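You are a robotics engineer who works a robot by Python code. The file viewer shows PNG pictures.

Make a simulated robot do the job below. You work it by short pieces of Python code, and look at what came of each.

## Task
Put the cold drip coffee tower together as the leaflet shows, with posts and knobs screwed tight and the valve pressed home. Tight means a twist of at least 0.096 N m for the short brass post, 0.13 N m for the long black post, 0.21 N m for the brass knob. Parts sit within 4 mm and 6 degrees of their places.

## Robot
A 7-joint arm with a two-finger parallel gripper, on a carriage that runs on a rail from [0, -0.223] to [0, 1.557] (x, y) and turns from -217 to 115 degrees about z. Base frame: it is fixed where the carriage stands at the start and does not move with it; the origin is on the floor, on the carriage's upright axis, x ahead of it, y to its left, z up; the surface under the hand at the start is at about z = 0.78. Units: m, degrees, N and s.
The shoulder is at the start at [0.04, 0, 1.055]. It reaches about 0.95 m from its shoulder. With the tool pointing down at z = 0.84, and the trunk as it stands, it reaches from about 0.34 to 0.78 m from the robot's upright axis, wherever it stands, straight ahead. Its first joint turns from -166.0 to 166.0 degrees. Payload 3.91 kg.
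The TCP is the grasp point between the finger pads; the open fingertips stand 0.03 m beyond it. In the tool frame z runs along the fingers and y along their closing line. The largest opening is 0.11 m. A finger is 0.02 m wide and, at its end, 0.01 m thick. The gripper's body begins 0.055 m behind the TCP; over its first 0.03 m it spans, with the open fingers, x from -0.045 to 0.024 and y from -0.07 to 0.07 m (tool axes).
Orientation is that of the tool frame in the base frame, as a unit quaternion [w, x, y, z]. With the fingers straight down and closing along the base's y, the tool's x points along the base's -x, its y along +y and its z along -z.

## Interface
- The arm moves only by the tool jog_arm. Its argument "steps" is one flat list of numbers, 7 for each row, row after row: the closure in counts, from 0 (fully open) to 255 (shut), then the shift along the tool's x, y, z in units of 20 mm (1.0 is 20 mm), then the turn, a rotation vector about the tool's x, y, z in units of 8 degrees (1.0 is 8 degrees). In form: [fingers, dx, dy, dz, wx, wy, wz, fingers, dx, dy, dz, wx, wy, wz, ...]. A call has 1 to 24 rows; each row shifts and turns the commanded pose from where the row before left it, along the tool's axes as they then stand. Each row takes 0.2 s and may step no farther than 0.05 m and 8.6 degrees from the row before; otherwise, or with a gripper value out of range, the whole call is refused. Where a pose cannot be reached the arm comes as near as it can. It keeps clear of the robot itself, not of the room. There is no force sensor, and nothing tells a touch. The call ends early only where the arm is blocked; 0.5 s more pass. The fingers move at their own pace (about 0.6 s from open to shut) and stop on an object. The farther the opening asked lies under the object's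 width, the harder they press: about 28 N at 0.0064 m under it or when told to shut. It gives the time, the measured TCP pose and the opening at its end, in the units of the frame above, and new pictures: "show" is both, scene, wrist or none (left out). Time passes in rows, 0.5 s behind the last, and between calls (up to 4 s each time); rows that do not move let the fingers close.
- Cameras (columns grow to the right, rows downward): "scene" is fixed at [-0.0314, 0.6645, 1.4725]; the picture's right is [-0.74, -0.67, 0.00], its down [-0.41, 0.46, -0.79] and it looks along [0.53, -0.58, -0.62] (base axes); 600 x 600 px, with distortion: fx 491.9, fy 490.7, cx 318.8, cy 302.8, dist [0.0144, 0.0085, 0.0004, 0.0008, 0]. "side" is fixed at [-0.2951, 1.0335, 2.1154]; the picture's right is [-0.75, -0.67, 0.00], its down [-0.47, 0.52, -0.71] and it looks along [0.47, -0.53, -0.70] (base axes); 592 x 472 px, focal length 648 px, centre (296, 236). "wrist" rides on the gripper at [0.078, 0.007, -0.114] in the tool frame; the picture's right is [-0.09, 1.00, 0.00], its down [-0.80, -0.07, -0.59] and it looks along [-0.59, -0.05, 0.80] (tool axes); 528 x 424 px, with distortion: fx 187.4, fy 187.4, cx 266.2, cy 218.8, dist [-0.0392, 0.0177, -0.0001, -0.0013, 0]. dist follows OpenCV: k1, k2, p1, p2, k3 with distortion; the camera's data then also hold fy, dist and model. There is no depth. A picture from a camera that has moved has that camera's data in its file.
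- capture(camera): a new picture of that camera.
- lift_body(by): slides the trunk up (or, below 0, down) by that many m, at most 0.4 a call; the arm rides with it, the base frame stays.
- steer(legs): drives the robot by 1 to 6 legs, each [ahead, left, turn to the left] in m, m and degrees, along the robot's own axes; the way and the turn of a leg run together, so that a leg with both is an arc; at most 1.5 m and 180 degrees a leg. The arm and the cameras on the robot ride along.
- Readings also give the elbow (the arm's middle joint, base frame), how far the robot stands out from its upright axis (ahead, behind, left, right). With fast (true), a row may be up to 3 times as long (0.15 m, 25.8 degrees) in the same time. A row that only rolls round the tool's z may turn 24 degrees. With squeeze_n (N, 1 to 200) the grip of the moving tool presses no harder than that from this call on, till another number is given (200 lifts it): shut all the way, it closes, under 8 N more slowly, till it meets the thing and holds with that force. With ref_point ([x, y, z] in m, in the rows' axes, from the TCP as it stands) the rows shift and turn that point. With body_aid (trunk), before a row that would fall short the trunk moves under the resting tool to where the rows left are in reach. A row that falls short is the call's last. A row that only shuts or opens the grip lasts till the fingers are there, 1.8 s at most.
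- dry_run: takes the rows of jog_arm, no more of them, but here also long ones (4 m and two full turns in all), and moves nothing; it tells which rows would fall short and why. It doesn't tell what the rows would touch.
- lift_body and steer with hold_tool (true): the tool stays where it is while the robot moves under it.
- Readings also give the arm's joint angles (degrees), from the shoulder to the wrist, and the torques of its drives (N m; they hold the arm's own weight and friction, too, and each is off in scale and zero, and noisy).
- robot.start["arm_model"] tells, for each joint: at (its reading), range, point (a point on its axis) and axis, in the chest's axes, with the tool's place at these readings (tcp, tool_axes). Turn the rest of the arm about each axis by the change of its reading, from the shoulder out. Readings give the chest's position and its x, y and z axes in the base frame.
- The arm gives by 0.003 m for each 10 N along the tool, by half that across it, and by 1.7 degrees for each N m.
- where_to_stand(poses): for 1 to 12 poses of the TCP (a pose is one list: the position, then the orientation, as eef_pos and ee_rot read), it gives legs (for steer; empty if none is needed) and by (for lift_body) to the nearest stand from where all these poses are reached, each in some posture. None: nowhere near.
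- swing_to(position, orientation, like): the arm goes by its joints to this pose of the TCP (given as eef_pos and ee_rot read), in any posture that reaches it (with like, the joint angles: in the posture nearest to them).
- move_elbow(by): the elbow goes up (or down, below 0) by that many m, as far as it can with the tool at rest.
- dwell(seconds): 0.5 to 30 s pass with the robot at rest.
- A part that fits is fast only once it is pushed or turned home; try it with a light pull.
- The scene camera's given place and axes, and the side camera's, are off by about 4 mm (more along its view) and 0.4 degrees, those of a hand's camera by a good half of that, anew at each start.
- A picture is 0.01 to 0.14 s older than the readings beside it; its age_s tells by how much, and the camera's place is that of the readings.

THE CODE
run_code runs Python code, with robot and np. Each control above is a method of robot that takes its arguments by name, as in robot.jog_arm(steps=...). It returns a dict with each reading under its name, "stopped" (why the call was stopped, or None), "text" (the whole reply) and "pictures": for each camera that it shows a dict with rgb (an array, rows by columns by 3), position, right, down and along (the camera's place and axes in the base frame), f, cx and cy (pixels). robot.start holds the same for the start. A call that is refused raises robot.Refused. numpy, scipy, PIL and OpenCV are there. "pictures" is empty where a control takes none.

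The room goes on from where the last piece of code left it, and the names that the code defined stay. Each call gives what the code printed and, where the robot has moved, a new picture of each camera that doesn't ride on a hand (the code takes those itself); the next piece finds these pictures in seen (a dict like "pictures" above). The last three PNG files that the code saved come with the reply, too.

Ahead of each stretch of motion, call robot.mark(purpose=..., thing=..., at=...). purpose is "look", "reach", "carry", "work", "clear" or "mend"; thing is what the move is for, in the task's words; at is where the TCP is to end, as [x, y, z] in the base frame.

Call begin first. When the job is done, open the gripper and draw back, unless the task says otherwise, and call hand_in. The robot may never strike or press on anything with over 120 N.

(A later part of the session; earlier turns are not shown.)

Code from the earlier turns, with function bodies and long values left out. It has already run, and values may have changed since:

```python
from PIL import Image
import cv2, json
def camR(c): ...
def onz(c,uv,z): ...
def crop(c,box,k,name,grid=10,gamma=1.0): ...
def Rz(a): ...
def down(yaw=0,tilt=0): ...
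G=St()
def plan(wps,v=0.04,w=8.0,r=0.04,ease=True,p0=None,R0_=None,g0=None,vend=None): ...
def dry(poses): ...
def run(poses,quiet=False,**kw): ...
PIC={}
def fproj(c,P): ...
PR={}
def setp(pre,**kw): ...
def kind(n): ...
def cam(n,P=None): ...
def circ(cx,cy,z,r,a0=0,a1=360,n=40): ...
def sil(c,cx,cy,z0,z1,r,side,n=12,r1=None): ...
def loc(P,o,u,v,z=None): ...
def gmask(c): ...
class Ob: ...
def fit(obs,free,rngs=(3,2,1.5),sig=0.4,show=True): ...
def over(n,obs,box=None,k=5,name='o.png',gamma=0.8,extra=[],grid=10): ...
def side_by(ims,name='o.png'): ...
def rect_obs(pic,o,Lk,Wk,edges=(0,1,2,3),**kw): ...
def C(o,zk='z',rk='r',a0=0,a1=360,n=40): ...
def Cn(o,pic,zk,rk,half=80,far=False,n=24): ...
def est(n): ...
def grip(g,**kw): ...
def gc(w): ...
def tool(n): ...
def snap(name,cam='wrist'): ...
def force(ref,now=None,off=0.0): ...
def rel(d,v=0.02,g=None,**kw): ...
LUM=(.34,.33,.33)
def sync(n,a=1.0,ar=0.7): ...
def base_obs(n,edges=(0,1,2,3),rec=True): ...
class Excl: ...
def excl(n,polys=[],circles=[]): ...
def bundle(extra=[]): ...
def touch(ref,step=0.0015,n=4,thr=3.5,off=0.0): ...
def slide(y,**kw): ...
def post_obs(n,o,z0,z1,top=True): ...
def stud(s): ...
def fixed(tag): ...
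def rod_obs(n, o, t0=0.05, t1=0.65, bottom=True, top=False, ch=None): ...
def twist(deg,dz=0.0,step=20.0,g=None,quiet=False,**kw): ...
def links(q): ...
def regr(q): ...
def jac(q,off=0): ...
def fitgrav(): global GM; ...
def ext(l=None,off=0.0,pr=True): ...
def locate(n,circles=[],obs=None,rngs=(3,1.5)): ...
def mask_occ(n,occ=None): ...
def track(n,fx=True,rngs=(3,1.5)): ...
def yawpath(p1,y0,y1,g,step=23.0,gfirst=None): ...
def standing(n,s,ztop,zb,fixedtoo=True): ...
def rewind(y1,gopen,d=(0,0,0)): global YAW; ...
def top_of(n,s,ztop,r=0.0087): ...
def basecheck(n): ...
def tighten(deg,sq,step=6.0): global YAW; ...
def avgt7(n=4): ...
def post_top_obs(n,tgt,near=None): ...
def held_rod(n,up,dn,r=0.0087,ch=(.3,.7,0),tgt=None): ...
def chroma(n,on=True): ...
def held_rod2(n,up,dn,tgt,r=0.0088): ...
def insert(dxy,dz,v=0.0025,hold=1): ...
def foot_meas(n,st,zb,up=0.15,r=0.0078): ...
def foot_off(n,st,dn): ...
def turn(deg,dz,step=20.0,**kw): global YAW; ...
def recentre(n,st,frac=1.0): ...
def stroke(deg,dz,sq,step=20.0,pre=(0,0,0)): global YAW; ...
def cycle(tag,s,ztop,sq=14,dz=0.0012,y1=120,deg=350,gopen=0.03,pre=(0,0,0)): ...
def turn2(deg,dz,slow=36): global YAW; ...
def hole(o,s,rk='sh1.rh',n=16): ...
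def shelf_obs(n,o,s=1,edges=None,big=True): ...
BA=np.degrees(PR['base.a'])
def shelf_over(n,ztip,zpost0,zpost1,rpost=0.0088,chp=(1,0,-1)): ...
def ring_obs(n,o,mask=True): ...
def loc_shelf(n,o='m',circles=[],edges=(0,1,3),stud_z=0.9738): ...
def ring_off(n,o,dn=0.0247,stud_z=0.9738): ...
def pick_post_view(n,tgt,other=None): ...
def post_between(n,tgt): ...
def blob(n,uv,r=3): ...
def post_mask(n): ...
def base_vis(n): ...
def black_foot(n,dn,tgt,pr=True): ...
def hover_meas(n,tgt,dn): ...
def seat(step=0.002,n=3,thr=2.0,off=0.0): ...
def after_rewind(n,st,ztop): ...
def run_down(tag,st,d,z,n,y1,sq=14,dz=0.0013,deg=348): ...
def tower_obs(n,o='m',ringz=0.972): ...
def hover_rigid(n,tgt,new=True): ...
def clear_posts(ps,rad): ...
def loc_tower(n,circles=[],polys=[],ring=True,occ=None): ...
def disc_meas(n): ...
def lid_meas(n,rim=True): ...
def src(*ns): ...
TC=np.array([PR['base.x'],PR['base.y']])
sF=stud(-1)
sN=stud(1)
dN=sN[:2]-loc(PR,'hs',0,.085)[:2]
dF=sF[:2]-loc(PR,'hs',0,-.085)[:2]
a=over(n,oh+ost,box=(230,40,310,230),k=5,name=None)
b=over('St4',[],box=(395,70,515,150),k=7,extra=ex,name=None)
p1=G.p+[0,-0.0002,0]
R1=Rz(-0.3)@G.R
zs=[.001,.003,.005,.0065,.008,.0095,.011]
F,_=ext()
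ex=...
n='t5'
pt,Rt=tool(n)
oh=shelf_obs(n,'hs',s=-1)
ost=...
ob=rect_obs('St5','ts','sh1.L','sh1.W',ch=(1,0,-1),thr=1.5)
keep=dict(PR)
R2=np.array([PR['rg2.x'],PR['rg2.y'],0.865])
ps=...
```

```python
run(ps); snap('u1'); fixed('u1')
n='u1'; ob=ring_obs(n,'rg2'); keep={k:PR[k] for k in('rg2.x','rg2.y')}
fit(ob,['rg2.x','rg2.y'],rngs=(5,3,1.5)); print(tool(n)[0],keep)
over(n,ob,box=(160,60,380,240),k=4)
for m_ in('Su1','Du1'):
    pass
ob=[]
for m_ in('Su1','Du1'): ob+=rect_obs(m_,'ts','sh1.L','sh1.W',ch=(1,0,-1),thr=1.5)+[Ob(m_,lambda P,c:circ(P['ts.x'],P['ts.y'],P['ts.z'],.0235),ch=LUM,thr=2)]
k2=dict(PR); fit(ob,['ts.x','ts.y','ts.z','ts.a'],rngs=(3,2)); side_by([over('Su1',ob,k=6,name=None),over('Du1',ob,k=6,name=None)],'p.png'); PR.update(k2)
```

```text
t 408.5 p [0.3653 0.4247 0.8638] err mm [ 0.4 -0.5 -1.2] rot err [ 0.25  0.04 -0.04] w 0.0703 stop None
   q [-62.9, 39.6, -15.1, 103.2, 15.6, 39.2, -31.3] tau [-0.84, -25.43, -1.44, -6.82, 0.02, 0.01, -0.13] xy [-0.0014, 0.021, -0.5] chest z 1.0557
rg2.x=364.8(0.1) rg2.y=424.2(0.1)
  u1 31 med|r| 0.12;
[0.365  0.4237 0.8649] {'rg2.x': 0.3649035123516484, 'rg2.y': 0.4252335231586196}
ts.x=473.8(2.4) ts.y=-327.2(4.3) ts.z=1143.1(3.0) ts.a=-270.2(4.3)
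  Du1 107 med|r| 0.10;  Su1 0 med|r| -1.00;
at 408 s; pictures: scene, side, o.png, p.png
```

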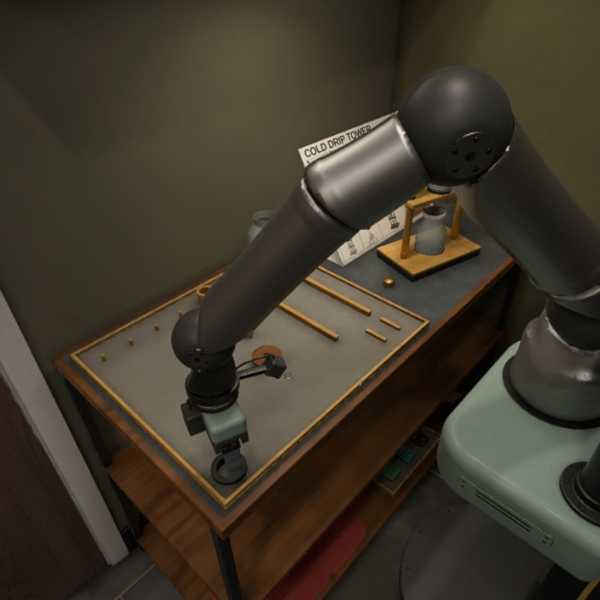

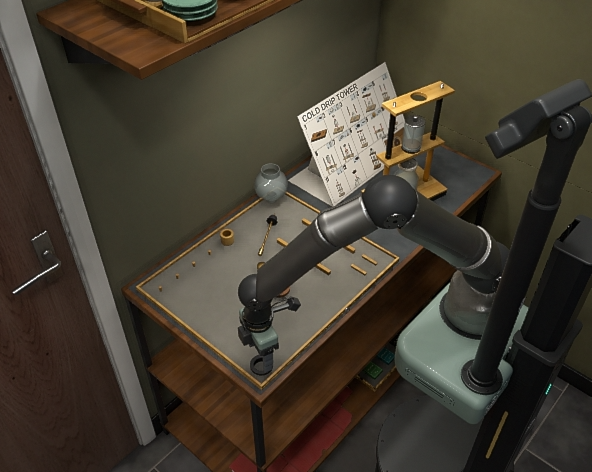

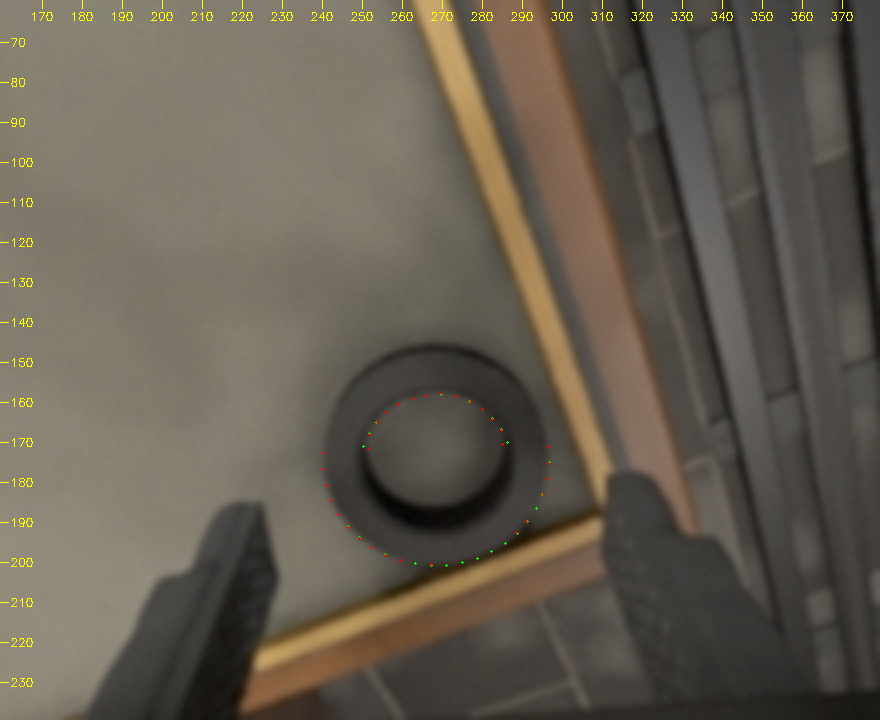

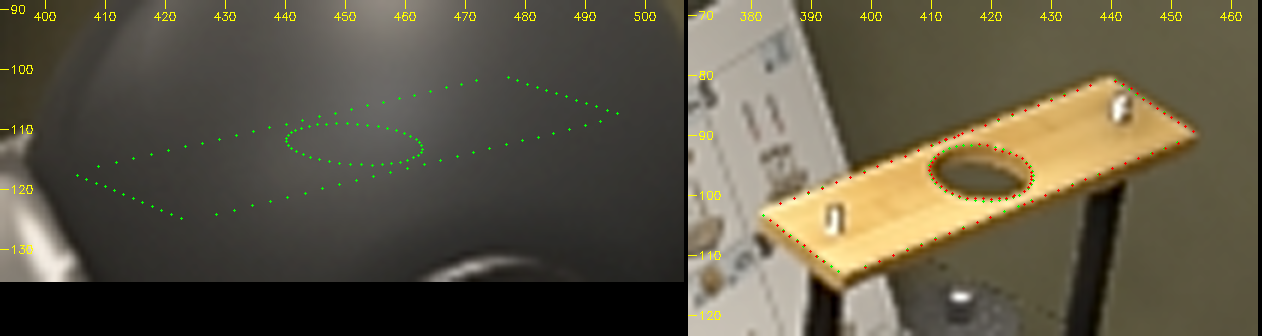

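```python
d=np.array([PR['rg2.x'],PR['rg2.y'],0.8285])-tool('u1')[0]; print(d)
run(plan([(G.p+d,None,gc(0.066))],v=0.02)); snap('u2')
n='u2'; ob=ring_obs(n,'rg2'); fit(ob,[n+'#'],rngs=(4,2,1.5)); print(tool(n)[0],est(n)[0])
grip(255,squeeze_n=14); ext(); snap('u3')
n='u3'; pt,Rt=tool(n); setp('h',x=pt[0],y=pt[1],z=pt[2]-0.0247,r=PR['rg1.r'],ri=PR['rg1.ri'])
oh=[Ob(n,Cn('h',n,'z','r',far=True,half=65),ch=LUM,thr=.8,mask=False),Ob(n,Cn('h',n,'z','ri',half=70,n=14),ch=LUM,thr=.8,mask=False)]
fit(oh,['h.x','h.y'],rngs=(3,1.5)); RINH=Rt.T@(np.array([PR['h.x'],PR['h.y'],PR['h.z']])-pt); print('in hand',RINH)
over(n,oh,box=(200,130,340,240),k=6)
```

```text
[-0.0002  0.0005 -0.0364]
t 409.9 p [0.3646 0.4267 0.8279] err mm [-0.1  0.9 -0.7] rot err [ 0.19  0.13 -0.04] w 0.0665 stop None
   q [-61.7, 43.5, -13.5, 103.1, 16.5, 35.3, -31.9] tau [-0.67, -26.9, -1.87, -6.76, -0.07, 0.14, -0.11] xy [-0.0014, 0.021, -0.5] chest z 1.0557

  u2 24 med|r| 0.11;
[0.3651 0.4246 0.8283] [0.3646 0.4269 0.8277]
t 410.9 p [0.3646 0.4268 0.8278] err mm [-0.1  1.  -0.8] rot err [ 0.19  0.13 -0.04] w 0.0552 stop None
   q [-61.7, 43.5, -13.5, 103.0, 16.5, 35.3, -31.9] tau [-0.72, -27.32, -1.81, -6.28, -0.14, 0.09, -0.03] xy [-0.0014, 0.021, -0.5] chest z 1.0557
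   Fext [-0.1  0.2  0.2] t7 0.039 d [-0.    0.11 -0.08  0.06 -0.07 -0.  ]
h.x=364.5(0.1) h.y=426.3(0.1)
  u3 30 med|r| 0.18;
in hand [-0.0002 -0.0001  0.0247]
at 411 s; pictures: scene, side, o.png
```

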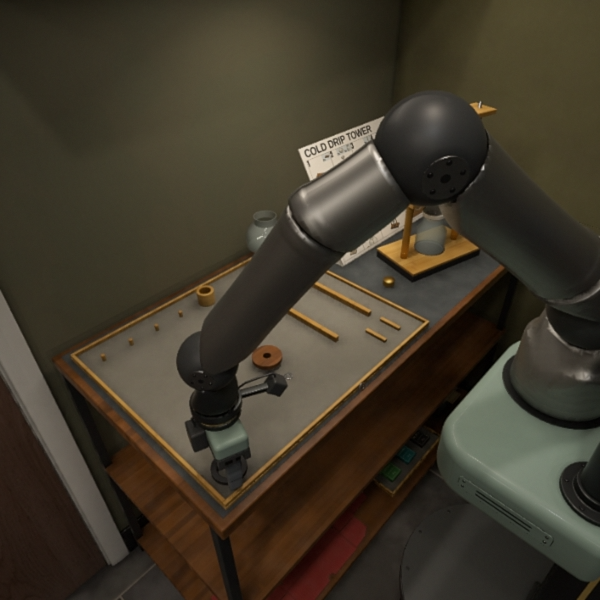

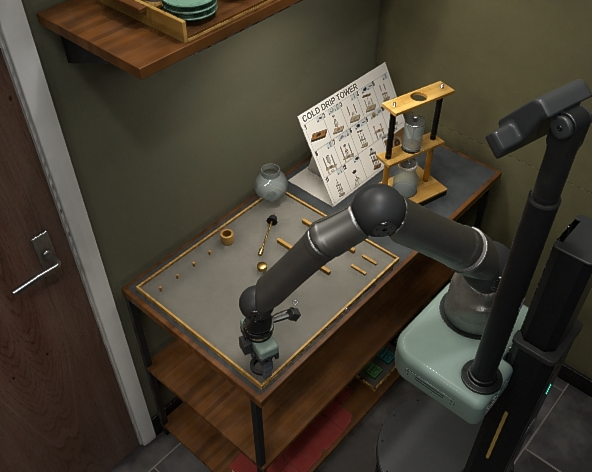

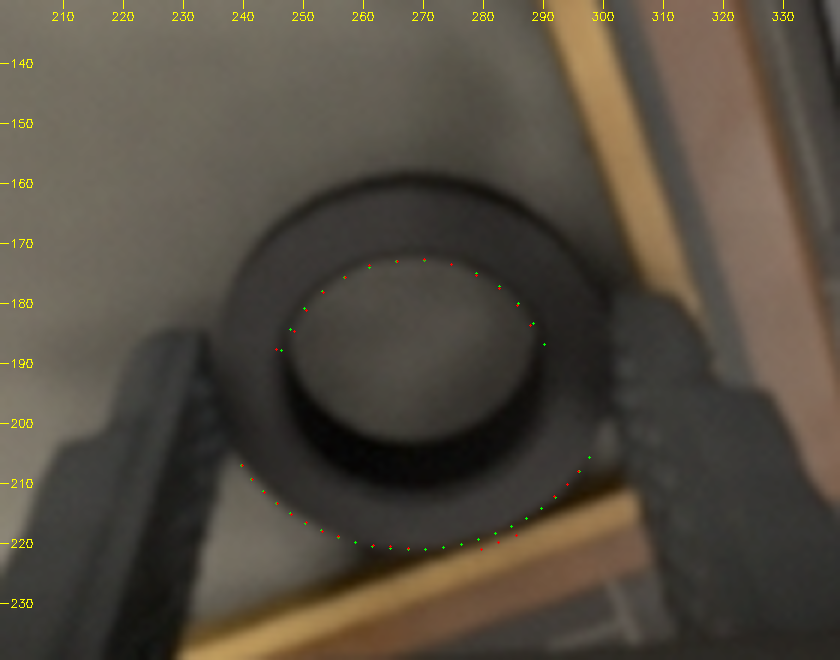

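```python
TS=np.array([PR['ts.x'],PR['ts.y']]); print(TS,PR['ts.z'])
robot.mark(purpose='carry',thing='black ring',at=[TS[0],TS[1],1.172])
ps=plan([(G.p+[0.003,-0.003,0.06],None,255),([0.455,-0.10,1.215],down(90+BA),None),(np.r_[TS,1.215],None,None),(np.r_[TS,1.1845],None,None)],v=0.048,r=0.05)
print(len(ps)); r_=dry(ps)
run(ps); ext(); snap('u4')
def ring_top(n):
    pt,Rt=tool(n); rc=pt+Rt@RINH; u=fproj(cam(n),rc)[0]
    excl(n,circles=[(268,190,37)])
    ob=rect_obs(n,'ts','sh1.L','sh1.W',edges=(1,2,3),ch=(1,0,-1),thr=1.)
    ob+=[Ob(n,lambda P,c:circ(*stud(-1)[:2],1.152,0.003,n=16),ch=LUM,thr=3)]
    fit(ob,[n+'#'],rngs=(4,2,1.5)); pt,Rt=tool(n); rc=pt+Rt@RINH; d=TS-rc[:2]
    print('tool',pt,'tilt',np.degrees(Rt[:2,2]).round(2),'to hole',(d*1e3).round(1),'ring bottom above shelf',(rc[2]-0.016-PR['ts.z'])*1e3)
    return ob,d,rc
ob,d,rc=ring_top('u4')
over('u4',ob,box=(170,0,360,250),k=4,extra=[circ(*rc,.028),circ(*rc,.019),circ(*TS,PR['ts.z'],.0235)])
```

```text
[ 0.4776 -0.3344] 1.1393715291521687
23
DRY 23 every row is in reach
t 415.9 p [ 0.4761 -0.3347  1.1839] err mm [-1.5 -0.3 -0.6] rot err [ 0.16 -0.02 -0.06] w 0.0552 stop None
   q [11.2, 32.1, -46.9, 68.3, 22.8, 88.7, -128.8] tau [-1.46, -24.92, -4.33, -8.47, -0.22, 0.03, -0.03] xy [-0.0014, 0.021, -0.5] chest z 1.0532
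   Fext [ 0.3 -0.4 -0.6] t7 0.039 d [-0.74 -0.99  0.14  0.24 -0.14 -0.02]

  u4 52 med|r| 0.11;
tool [ 0.4769 -0.3362  1.1848] tilt [-0.04 -0.05] to hole [0.5 1.6] ring bottom above shelf 4.749406127911415
at 416 s; pictures: scene, side, o.png
```

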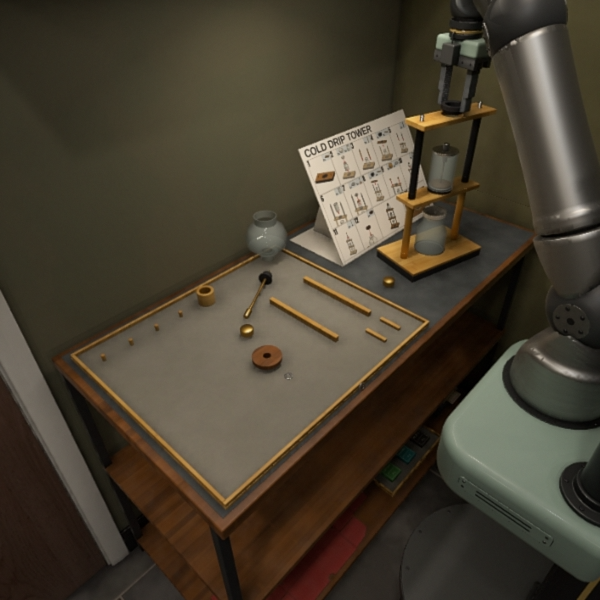

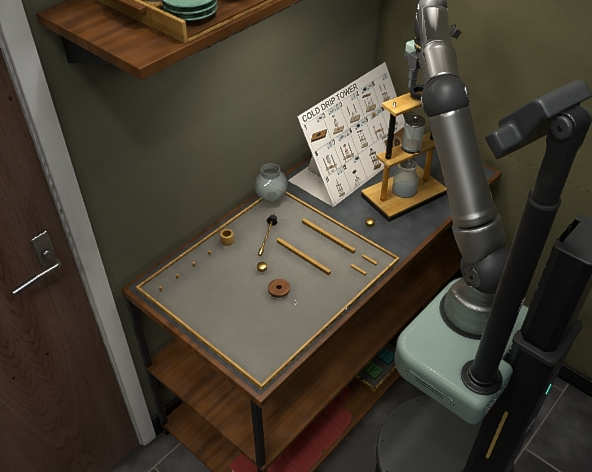

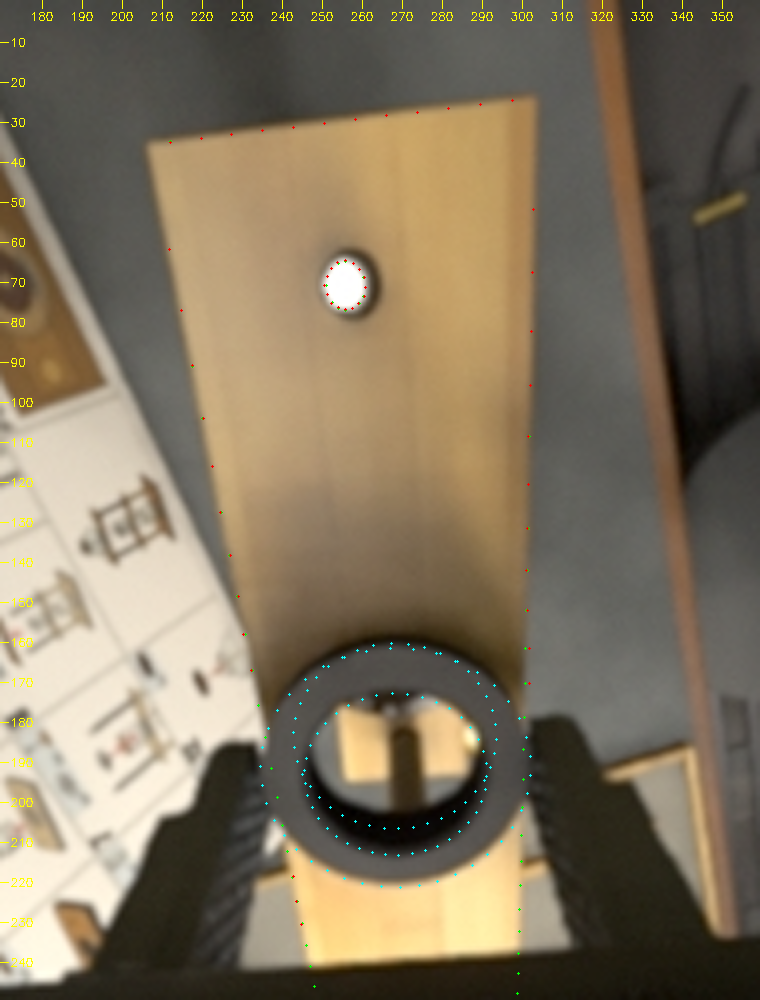

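```python
insert(d,0.003,v=0.0015,hold=0); snap('u5'); ob,d,rc=ring_top('u5')
if np.linalg.norm(d)<0.0008:
    insert(d*0.7,0.0054,v=0.0009,hold=0); F,_=ext(); snap('u6'); ob,d,rc=ring_top('u6')
    over('u6',ob,box=(170,0,360,250),k=4,extra=[circ(*rc,.028),circ(*rc,.019)])
```

```text
t 416.8 p [ 0.476  -0.3331  1.1798] err mm [-2.1 -0.3 -1.7] rot err [ 0.07 -0.09 -0.15] w 0.0552 stop None
   q [10.8, 31.9, -46.8, 69.1, 22.7, 88.0, -128.5] tau [-1.07, -24.46, -4.22, -8.67, -0.2, 0.07, -0.1] xy [-0.0014, 0.021, -0.5] chest z 1.0531

  u5 53 med|r| 0.09;
tool [ 0.478  -0.3335  1.182 ] tilt [ 0.11 -0.06] to hole [-0.6 -1.1] ring bottom above shelf 1.8999255481471078
at 417 s; pictures: scene, side
```

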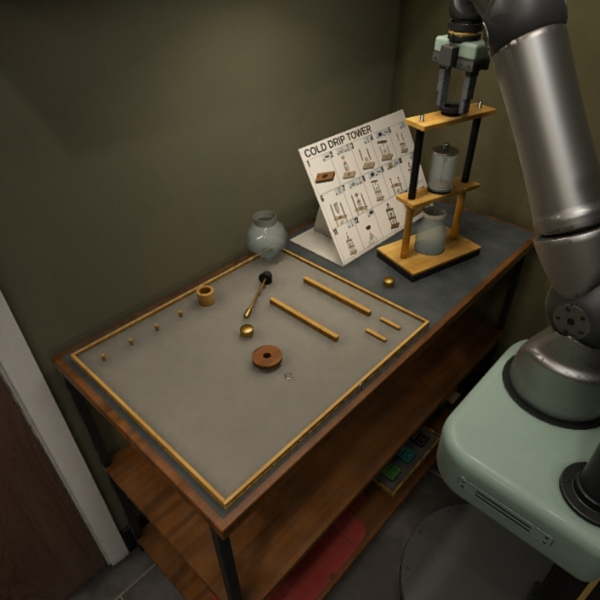

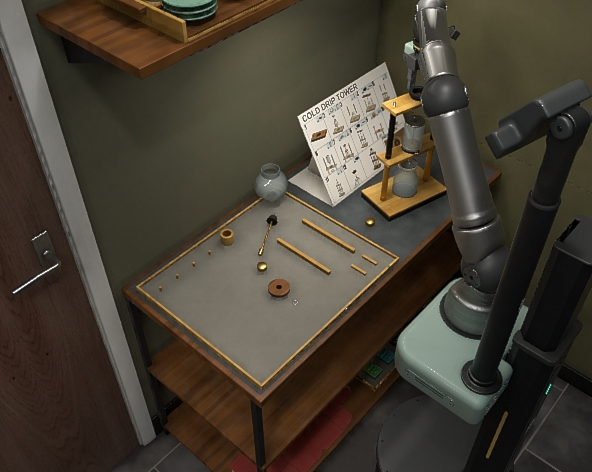

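```python
insert(d*0.75,0.0045,v=0.0009,hold=0); F,_=ext(); snap('u6'); ob,d,rc=ring_top('u6')
over('u6',ob,box=(170,0,360,250),k=4,extra=[circ(*rc,.028),circ(*rc,.019)])
```

```text
t 418.3 p [ 0.4756 -0.3328  1.1766] err mm [-2.   0.8 -0.4] rot err [ 0.16 -0.02 -0.15] w 0.0552 stop None
   q [10.7, 31.8, -46.7, 69.9, 22.6, 87.3, -128.7] tau [-1.15, -24.17, -4.17, -8.59, -0.1, 0.01, -0.14] xy [-0.0014, 0.021, -0.5] chest z 1.0531
   Fext [-0.1 -0.3 -0.1] t7 -0.071 d [-0.43 -0.43  0.29  0.16 -0.02 -0.04]

  u6 52 med|r| 0.09;
tool [ 0.4772 -0.334   1.1778] tilt [ 0.05 -0.05] to hole [ 0.3 -0.6] ring bottom above shelf -2.250871464387849
at 418 s; pictures: scene, side, o.png
```

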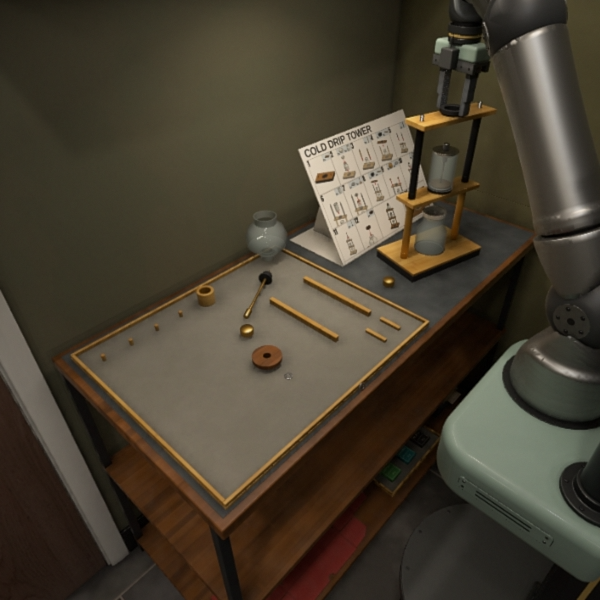

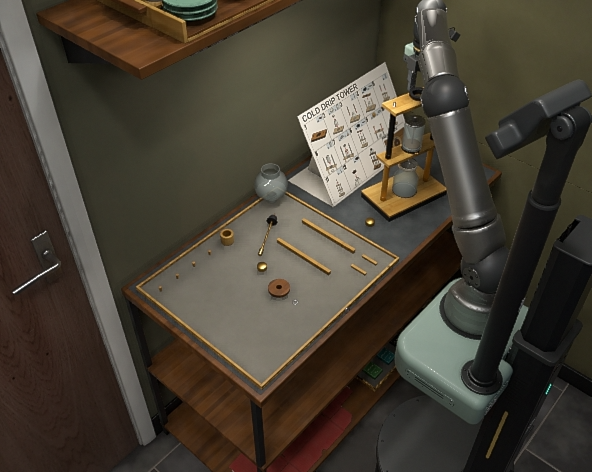

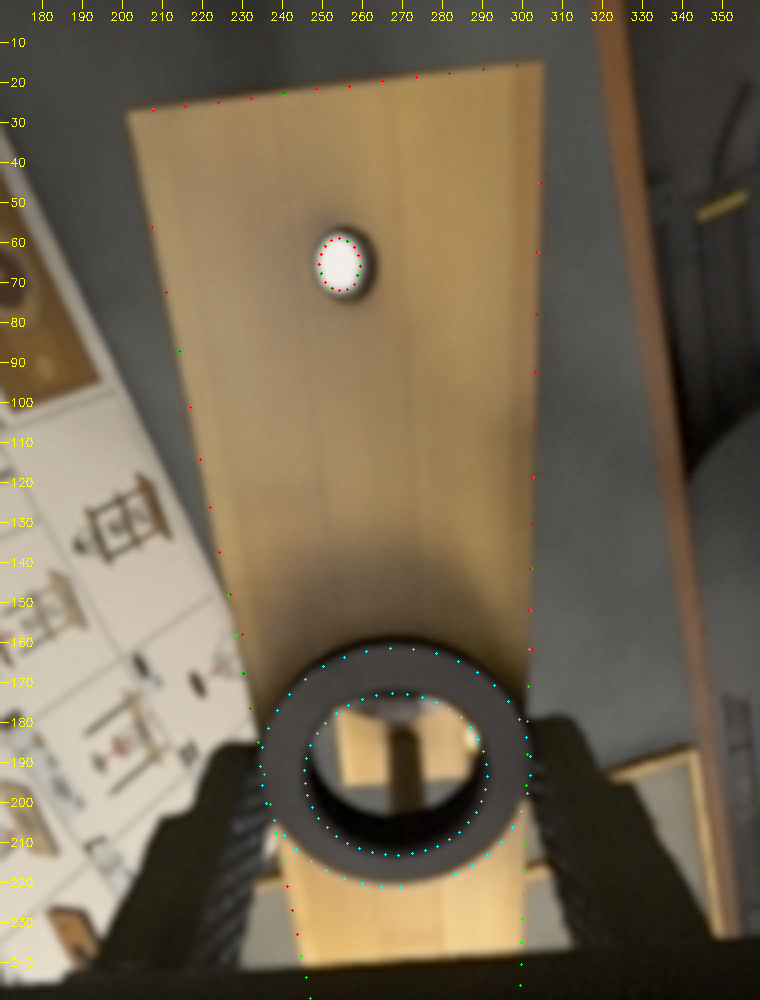

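```python
insert(d*0.4,0.0062,v=0.0013,hold=0); F,_=ext()
if F[2]<2: seat(step=0.001,n=2,thr=2.0)
snap('u7'); ob,d,rc=ring_top('u7'); fixed('u7')
a=crop(PIC['Su7'],(400,70,510,150),6,None)
# washers in the best earlier views
W1=np.array([0.4408,0.2187,0.788]); W2=np.array([0.3223,0.1452,0.788])
for w in(W1,W2):
    L=[]
    for n,c in PIC.items():
        if kind(n)!='W': continue
        c=cam(n); X=(w-c['position'])@camR(c).T
        if X[2]<0.02 or np.hypot(X[0],X[1])>1.8*X[2]: continue
        u=fproj(c,w)[0]
        if 8<u[0]<520 and 8<u[1]<416 and not gmask(PIC[n])[int(u[1]),int(u[0])]: L.append((round(X[2],3),n,u.round().tolist()))
    print(sorted(L)[:8])
Image.fromarray(a).save('o.png')
```

```text
t 419.6 p [ 0.4762 -0.3328  1.1714] err mm [-1.5  1.1  0.6] rot err [ 0.16 -0.02 -0.15] w 0.0552 stop None
   q [10.7, 31.9, -46.6, 70.6, 22.6, 86.6, -128.8] tau [-0.73, -22.5, -3.32, -8.44, -0.07, 0.03, -0.08] xy [-0.0014, 0.021, -0.5] chest z 1.0532
   Fext [-0.8 -0.3  2.1] t7 -0.011 d [-0.01  1.14  1.16  0.33  0.01 -0.02]

  u7 52 med|r| 0.11;
tool [ 0.4771 -0.3342  1.1729] tilt [ 0.16 -0.04] to hole [ 0.3 -0.4] ring bottom above shelf -7.188656745983568
[(np.float64(0.201), 'y2', [64.0, 142.0]), (np.float64(0.238), 'q1', [495.0, 43.0]), (np.float64(0.252), 'y1', [104.0, 133.0]), (np.float64(0.373), 'w0', [448.0, 98.0])]
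[(np.float64(0.14), 's1', [45.0, 40.0]), (np.float64(0.163), 'r2', [172.0, 176.0]), (np.float64(0.173), 'f2', [39.0, 197.0]), (np.float64(0.191), 'r1', [186.0, 165.0]), (np.float64(0.205), 'f1', [75.0, 178.0]), (np.float64(0.222), 't2', [488.0, 257.0]), (np.float64(0.222), 't3', [487.0, 258.0]), (np.float64(0.251), 'y2', [21.0, 207.0])]
at 420 s; pictures: scene, side, o.png
```

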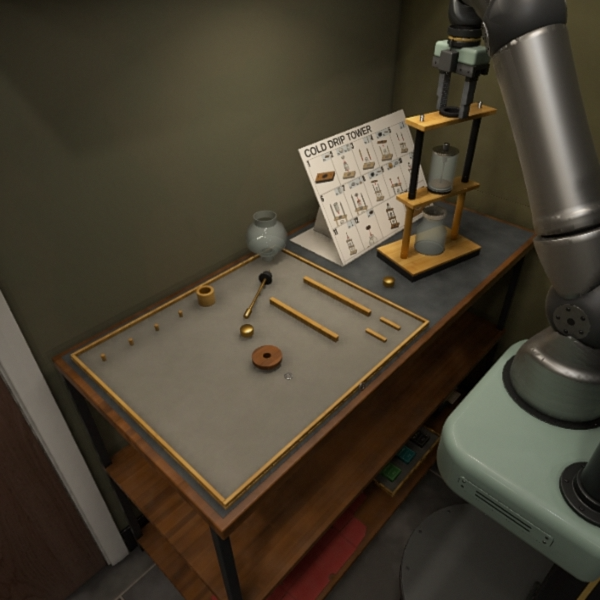

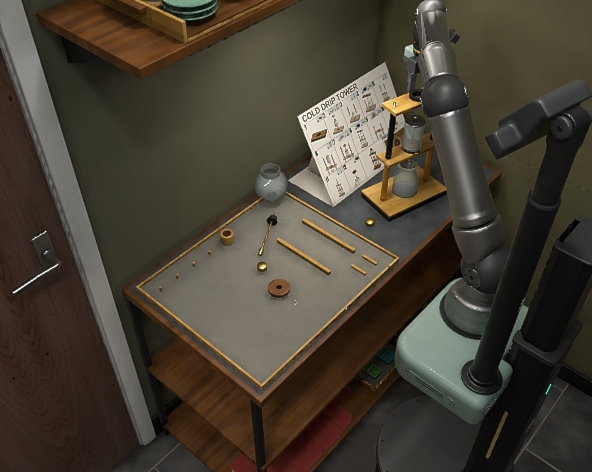

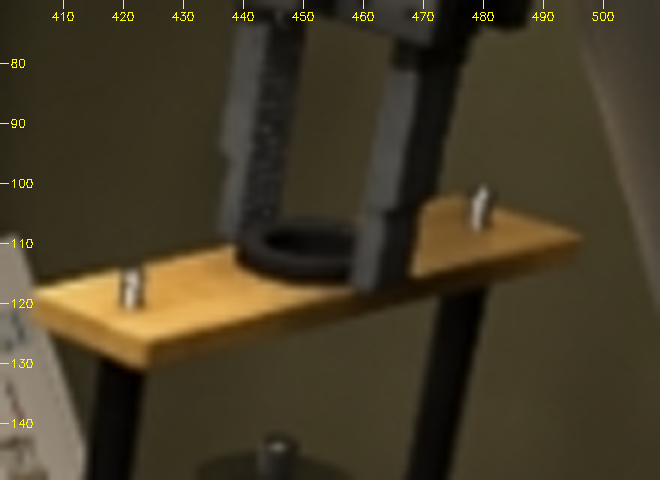

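```python
def patch(n,w,h=16,k=10,gamma=0.7,extra=[]):
    c=cam(n); u=fproj(c,w)[0].round().astype(int); H_,W_=c['rgb'].shape[:2]
    box=(max(0,u[0]-h),max(0,u[1]-h),min(W_,u[0]+h),min(H_,u[1]+h))
    im=over(n,[],box=box,k=k,name=None,gamma=gamma,extra=extra); cv2.putText(im,n,(im.shape[1]-50,im.shape[0]-8),0,.6,(0,255,0),1); return im
def grid_im(rows,name='o.png'):
    R_=[]
    for ims in rows:
        H_=max(i.shape[0] for i in ims); R_.append(np.hstack([np.pad(i,((0,H_-i.shape[0]+4),(0,4),(0,0))) for i in ims]))
    W_=max(r.shape[1] for r in R_); Image.fromarray(np.vstack([np.pad(r,((0,0),(0,W_-r.shape[1]),(0,0))) for r in R_])).save(name)
grid_im([[patch(n,W2,20,9) for n in('s1','r2','f2')],[patch(n,W2,20,9) for n in('r1','f1','Su7')],[patch(n,W1,15,12) for n in('y2','Su7','Du7')]])
for n in('s1','r2','f2','r1','f1'): print(n,cam(n)['position'])
```

```text
s1 [0.4849 0.1061 0.9789]
r2 [0.3247 0.2519 0.9412]
f2 [0.4293 0.3469 0.9394]
r1 [0.3234 0.2528 0.9739]
f1 [0.433  0.3473 0.978 ]
at 420 s; pictures: o.png
```

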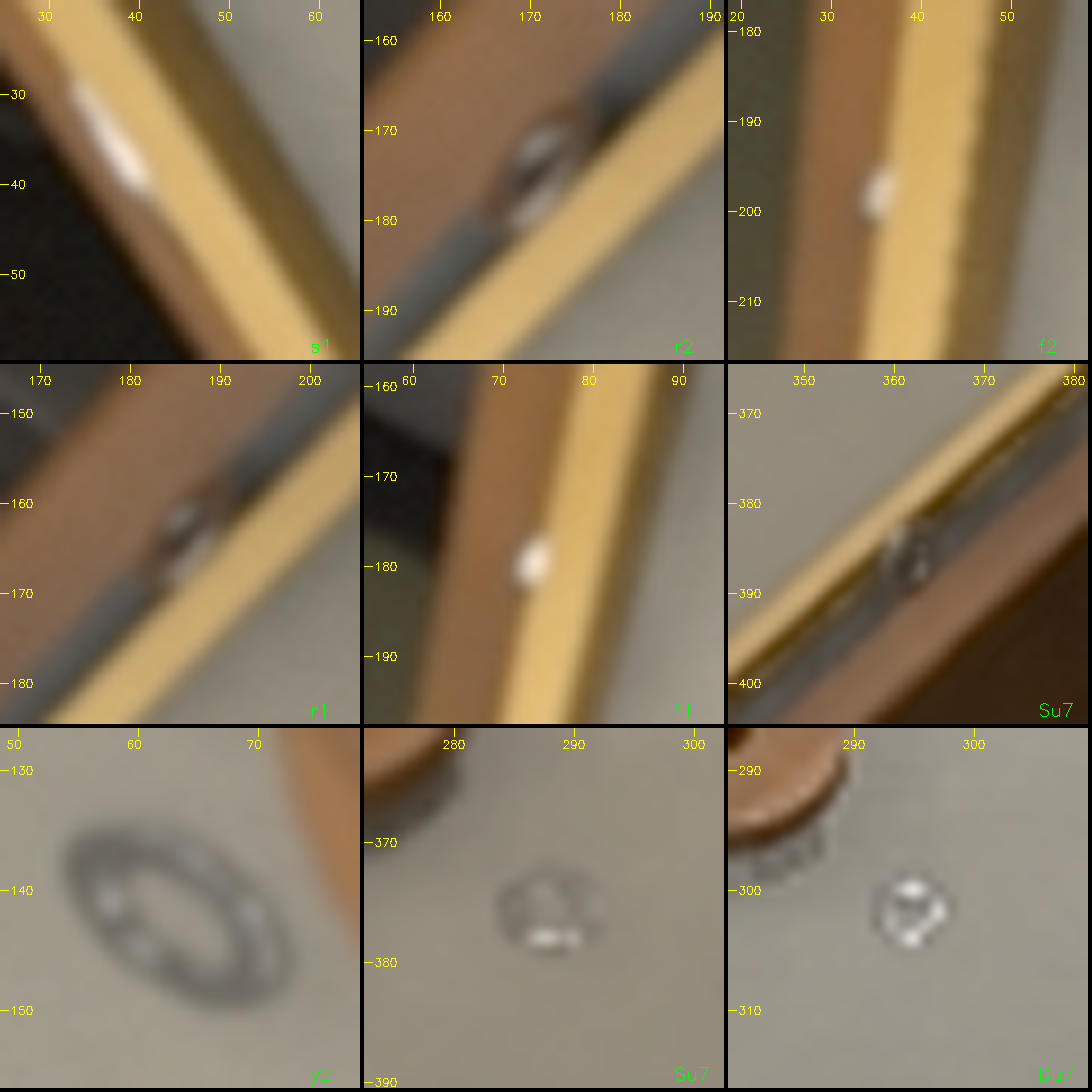

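```python
setp('w1',x=0.4408,y=0.2187,z=0.7895,r=0.0075,ri=0.004)
ob=[Ob('y2',C('w1'),ch=LUM,thr=.6),Ob('y2',C('w1','z','ri',n=20),ch=LUM,thr=.6)]
fit(ob,['w1.x','w1.y','w1.r','w1.ri'],rngs=(2,1.5))
setp('R2',x=PR['ts.x'],y=PR['ts.y'],z=PR['ts.z']+0.008)
robot.mark(purpose='clear',thing='black ring',at=[TS[0],TS[1],1.21])
grip(gc(0.066))
Wp=np.array([0.4408,0.2187,0.842])
robot.mark(purpose='reach',thing='washer',at=[Wp[0],Wp[1],0.818])
ps=plan([(np.r_[G.p[:2],1.215],None,None),([0.465,-0.13,1.205],None,None),(Wp+[0,-0.02,0.10],down(40),gc(0.028)),(Wp,down(40),gc(0.028))],v=0.048,r=0.06)
print(len(ps)); dry(ps); run(ps); snap('v1')
ob=[Ob('v1',C('w1'),ch=LUM,thr=.6),Ob('v1',C('w1','z','ri',n=20),ch=LUM,thr=.6)]
im=PIC['v1']['rgb']; Image.fromarray(cv2.resize(im,None,fx=2,fy=2,interpolation=cv2.INTER_CUBIC)).save('p.png')
over('v1',ob,box=(220,140,320,220),k=10)
```

```text
w1.x=441.5(0.2) w1.y=218.6(0.1) w1.r=8.0(0.1) w1.ri=4.1(0.1)
  y2 50 med|r| 0.10;
t 420.2 p [ 0.4758 -0.3338  1.1699] err mm [-1.9  0.1 -0.9] rot err [ 0.16 -0.02 -0.15] w 0.0661 stop None
   q [10.7, 31.9, -46.5, 70.7, 22.6, 86.5, -128.8] tau [-1.14, -24.33, -4.52, -8.41, -0.13, 0.04, 0.0] xy [-0.0014, 0.021, -0.5] chest z 1.0531
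20
DRY 20 every row is in reach
t 424.6 p [0.4402 0.2163 0.8414] err mm [-0.6 -2.4 -0.6] rot err [-0.11 -0.04  0.13] w 0.0283 stop None
   q [-48.5, 37.3, -26.4, 117.9, 30.8, 31.6, -40.4] tau [-0.56, -23.74, -2.45, -5.82, -0.07, 0.01, -0.1] xy [-0.0014, 0.021, -0.5] chest z 1.0537
at 425 s; pictures: scene, side, p.png, o.png
```

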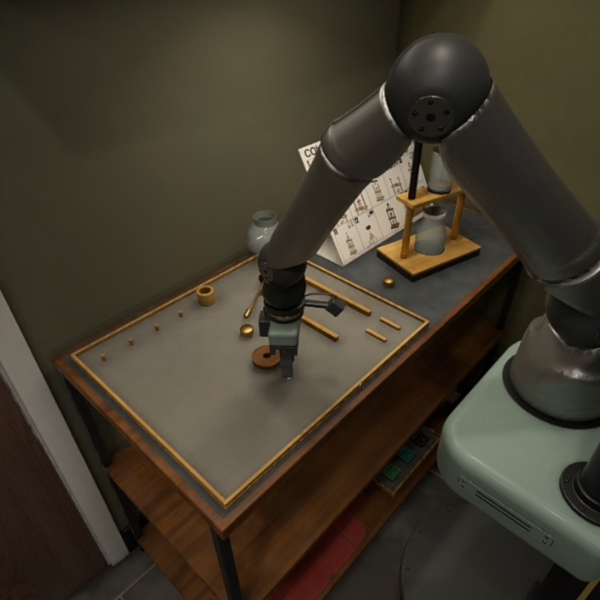

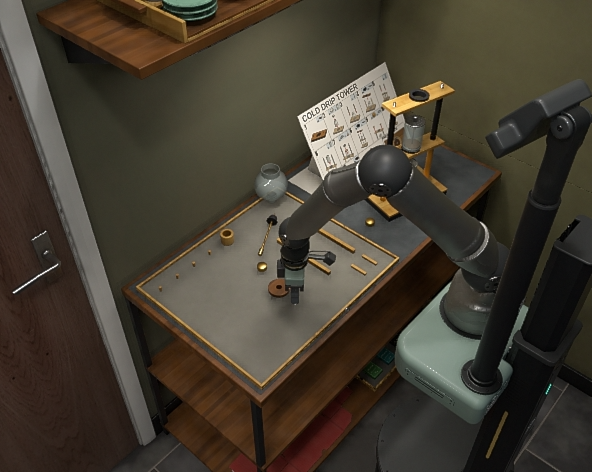

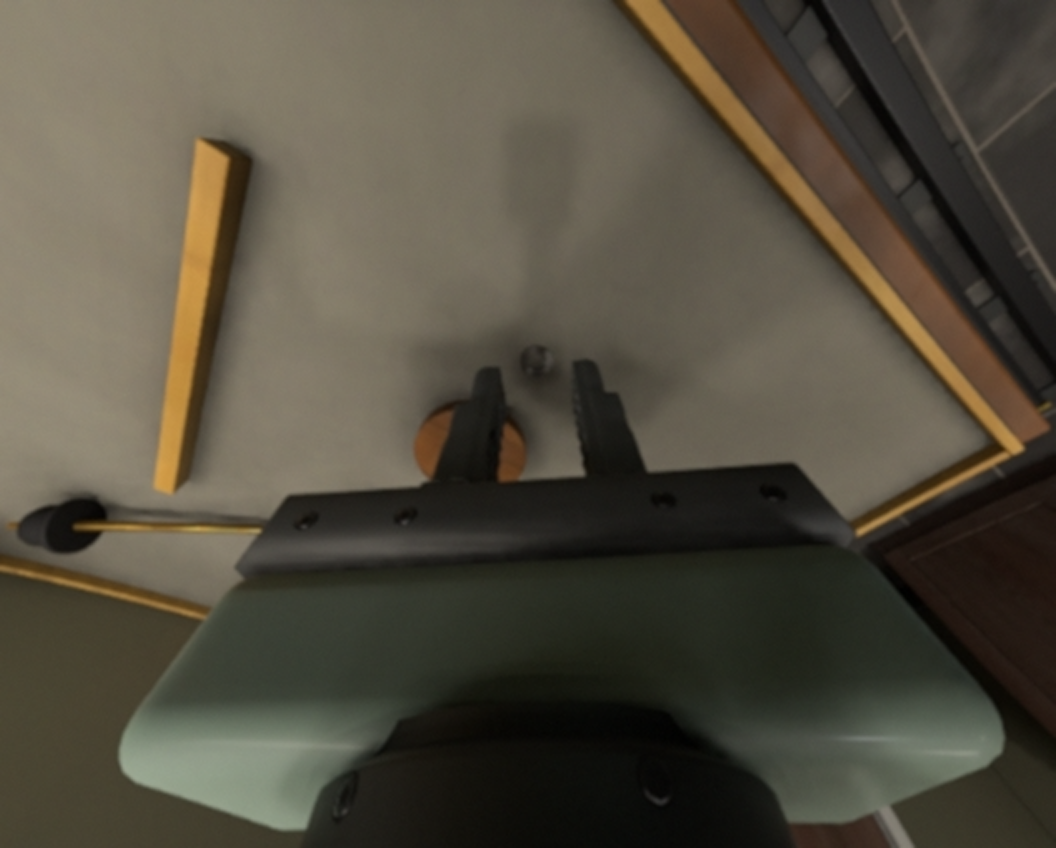

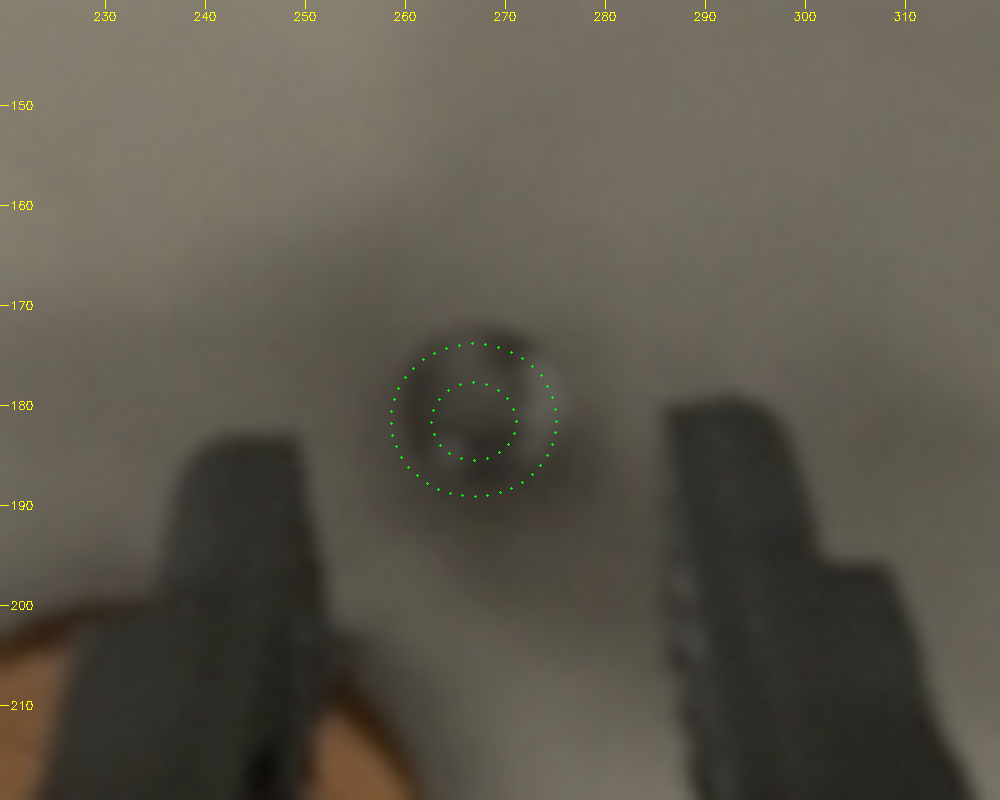

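```python
def enh(n,box,k=12,extra=[],pts=[],lo=1,hi=99.5,name=None):
    c=cam(n); x0,y0,x1,y1=box; I=PIC[n]['rgb'][y0:y1,x0:x1].astype(np.float32); a,b=np.percentile(I,lo),np.percentile(I,hi)
    cc=dict(c); cc['rgb']=np.clip((PIC[n]['rgb'].astype(np.float32)-a)/(b-a)*255,0,255).astype(np.uint8)
    im=crop(cc,box,k,None,10 if (x1-x0)>35 else 5,0.85); tf=lambda u:tuple(((u-np.array(box[:2])+.5)*k).round().astype(int).tolist())
    for e in extra:
        for u in fproj(c,e): cv2.circle(im,tf(u),1,(0,255,255),-1)
    for u in pts: cv2.circle(im,tf(np.array(u)),2,(255,0,0),-1)
    if name: Image.fromarray(im).save(name)
    return im
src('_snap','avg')
n='v1'; print(tool(n)[0])
P_=onz(cam(n),(268.2,180.4),0.7885)[0]; print(P_)
side_by([enh(n,(252,165,285,197),16),enh(n,(252,165,285,197),16,extra=[circ(*P_,.008),circ(*P_,.004,n=20)])])
```

```text
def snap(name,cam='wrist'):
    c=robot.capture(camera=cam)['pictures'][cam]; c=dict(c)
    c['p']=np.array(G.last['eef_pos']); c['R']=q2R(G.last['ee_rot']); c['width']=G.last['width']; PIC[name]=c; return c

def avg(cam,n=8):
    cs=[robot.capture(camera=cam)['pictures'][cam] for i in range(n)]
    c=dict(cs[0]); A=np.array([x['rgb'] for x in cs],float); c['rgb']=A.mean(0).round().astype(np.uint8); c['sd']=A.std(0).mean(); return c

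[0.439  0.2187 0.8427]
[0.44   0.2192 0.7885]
at 425 s; pictures: o.png
```

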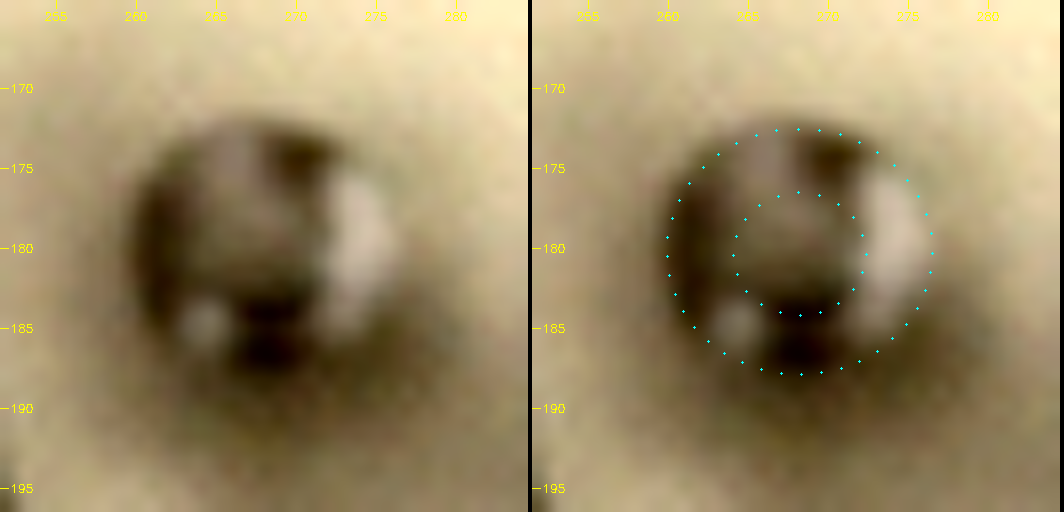

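```python
P_=onz(cam('v1'),(267.9,180.1),0.7885)[0]; d=np.r_[P_[:2],0.8195]-tool('v1')[0]; print(d)
run(plan([(G.p+d,None,gc(0.025))],v=0.012)); F0,_=ext(); snap('v2'); print(tool('v2')[0])
print(seat(step=0.001,n=4,thr=F0[2]+1.8)); print(G.p,G.last['eef_pos']); snap('v3'); fixed('v3'); print(tool('v3')[0])
pt,Rt=tool('v3'); wc=pt+Rt@[0,0,0.029]
side_by([enh('v2',(245,170,292,215),10),enh('v3',(245,170,292,215),10,extra=[circ(*wc,.008),circ(*wc,.004,n=20)])])
```

```text
[ 0.0009  0.0001 -0.0232]
t 425.5 p [0.4411 0.2205 0.8178] err mm [-0.6  1.7 -1. ] rot err [ 0.04 -0.11  0.13] w 0.0255 stop None
   q [-46.5, 40.1, -23.9, 117.4, 32.4, 29.0, -41.6] tau [-0.41, -24.79, -2.82, -5.02, -0.01, 0.1, -0.09] xy [-0.0015, 0.021, -0.5] chest z 1.0537
   Fext [ 0.3 -0.2 -1.2] t7 -0.021 d [ 0.31 -0.66  0.18  0.01  0.06  0.01]
[0.4415 0.2189 0.8186]
   Fext [-0.3 -0.8  1.5] t7 -0.021 d [ 0.42  0.47  0.62 -0.26 -0.02 -0.02]
True
[0.4417 0.2188 0.8178] [0.441, 0.2205, 0.8174]
[0.4413 0.2189 0.8183]
at 426 s; pictures: scene, side, o.png
```

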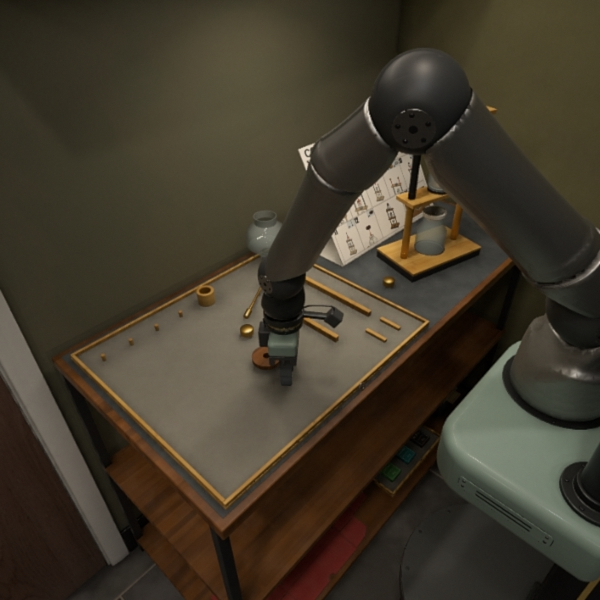

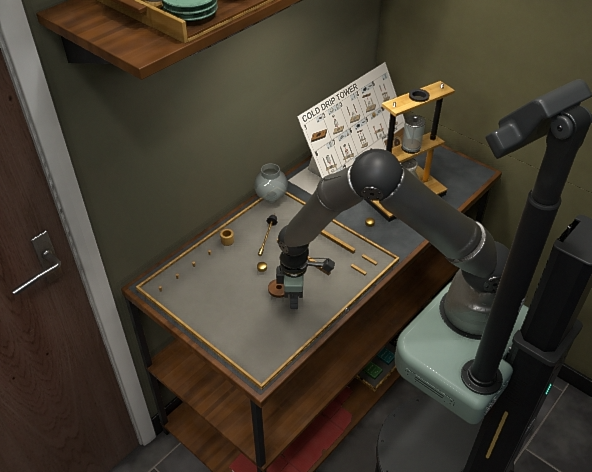

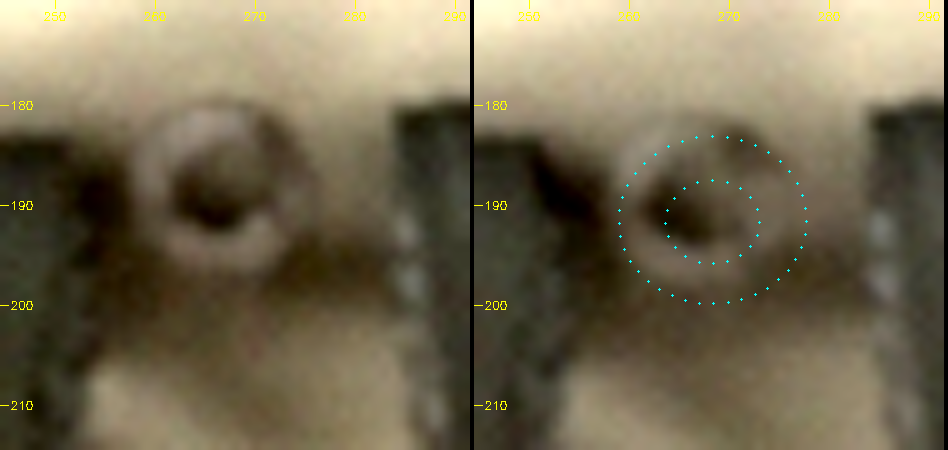

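```python
run([(G.p-[0,0,0.0006],G.R.copy(),G.g)]); ext()
grip(255,squeeze_n=12); ext(); snap('v4')
pt,Rt=tool('v4'); wc=pt+Rt@[0,0,0.029]
side_by([enh('v4',(245,170,292,215),10),enh('v4',(245,170,292,215),10,extra=[circ(*wc,.008),circ(*wc,.004,n=20)])])
```

```text
t 426.3 p [0.441  0.2205 0.8174] err mm [-0.7  1.7  0.2] rot err [0.   0.   0.13] w 0.0255 stop None
   q [-46.4, 40.2, -23.8, 117.4, 32.5, 28.9, -41.7] tau [-0.28, -21.68, -2.41, -5.45, -0.03, 0.02, -0.18] xy [-0.0014, 0.021, -0.5] chest z 1.0537
   Fext [-1.3 -1.   5.2] t7 -0.111 d [ 0.44  2.23  0.58 -0.46  0.04 -0.07]
t 427.3 p [0.4412 0.22   0.8174] err mm [-0.5  1.2  0.2] rot err [0.   0.   0.13] w 0.0145 stop None
   q [-46.3, 40.2, -23.7, 117.3, 32.5, 28.9, -41.8] tau [-0.92, -20.6, -1.79, -4.6, -0.04, 0.0, -0.06] xy [-0.0014, 0.021, -0.5] chest z 1.0537
   Fext [-0.9 -1.4  8.1] t7 0.009 d [-0.2   3.25  1.18  0.44  0.03 -0.09]
at 427 s; pictures: scene, side, o.png
```

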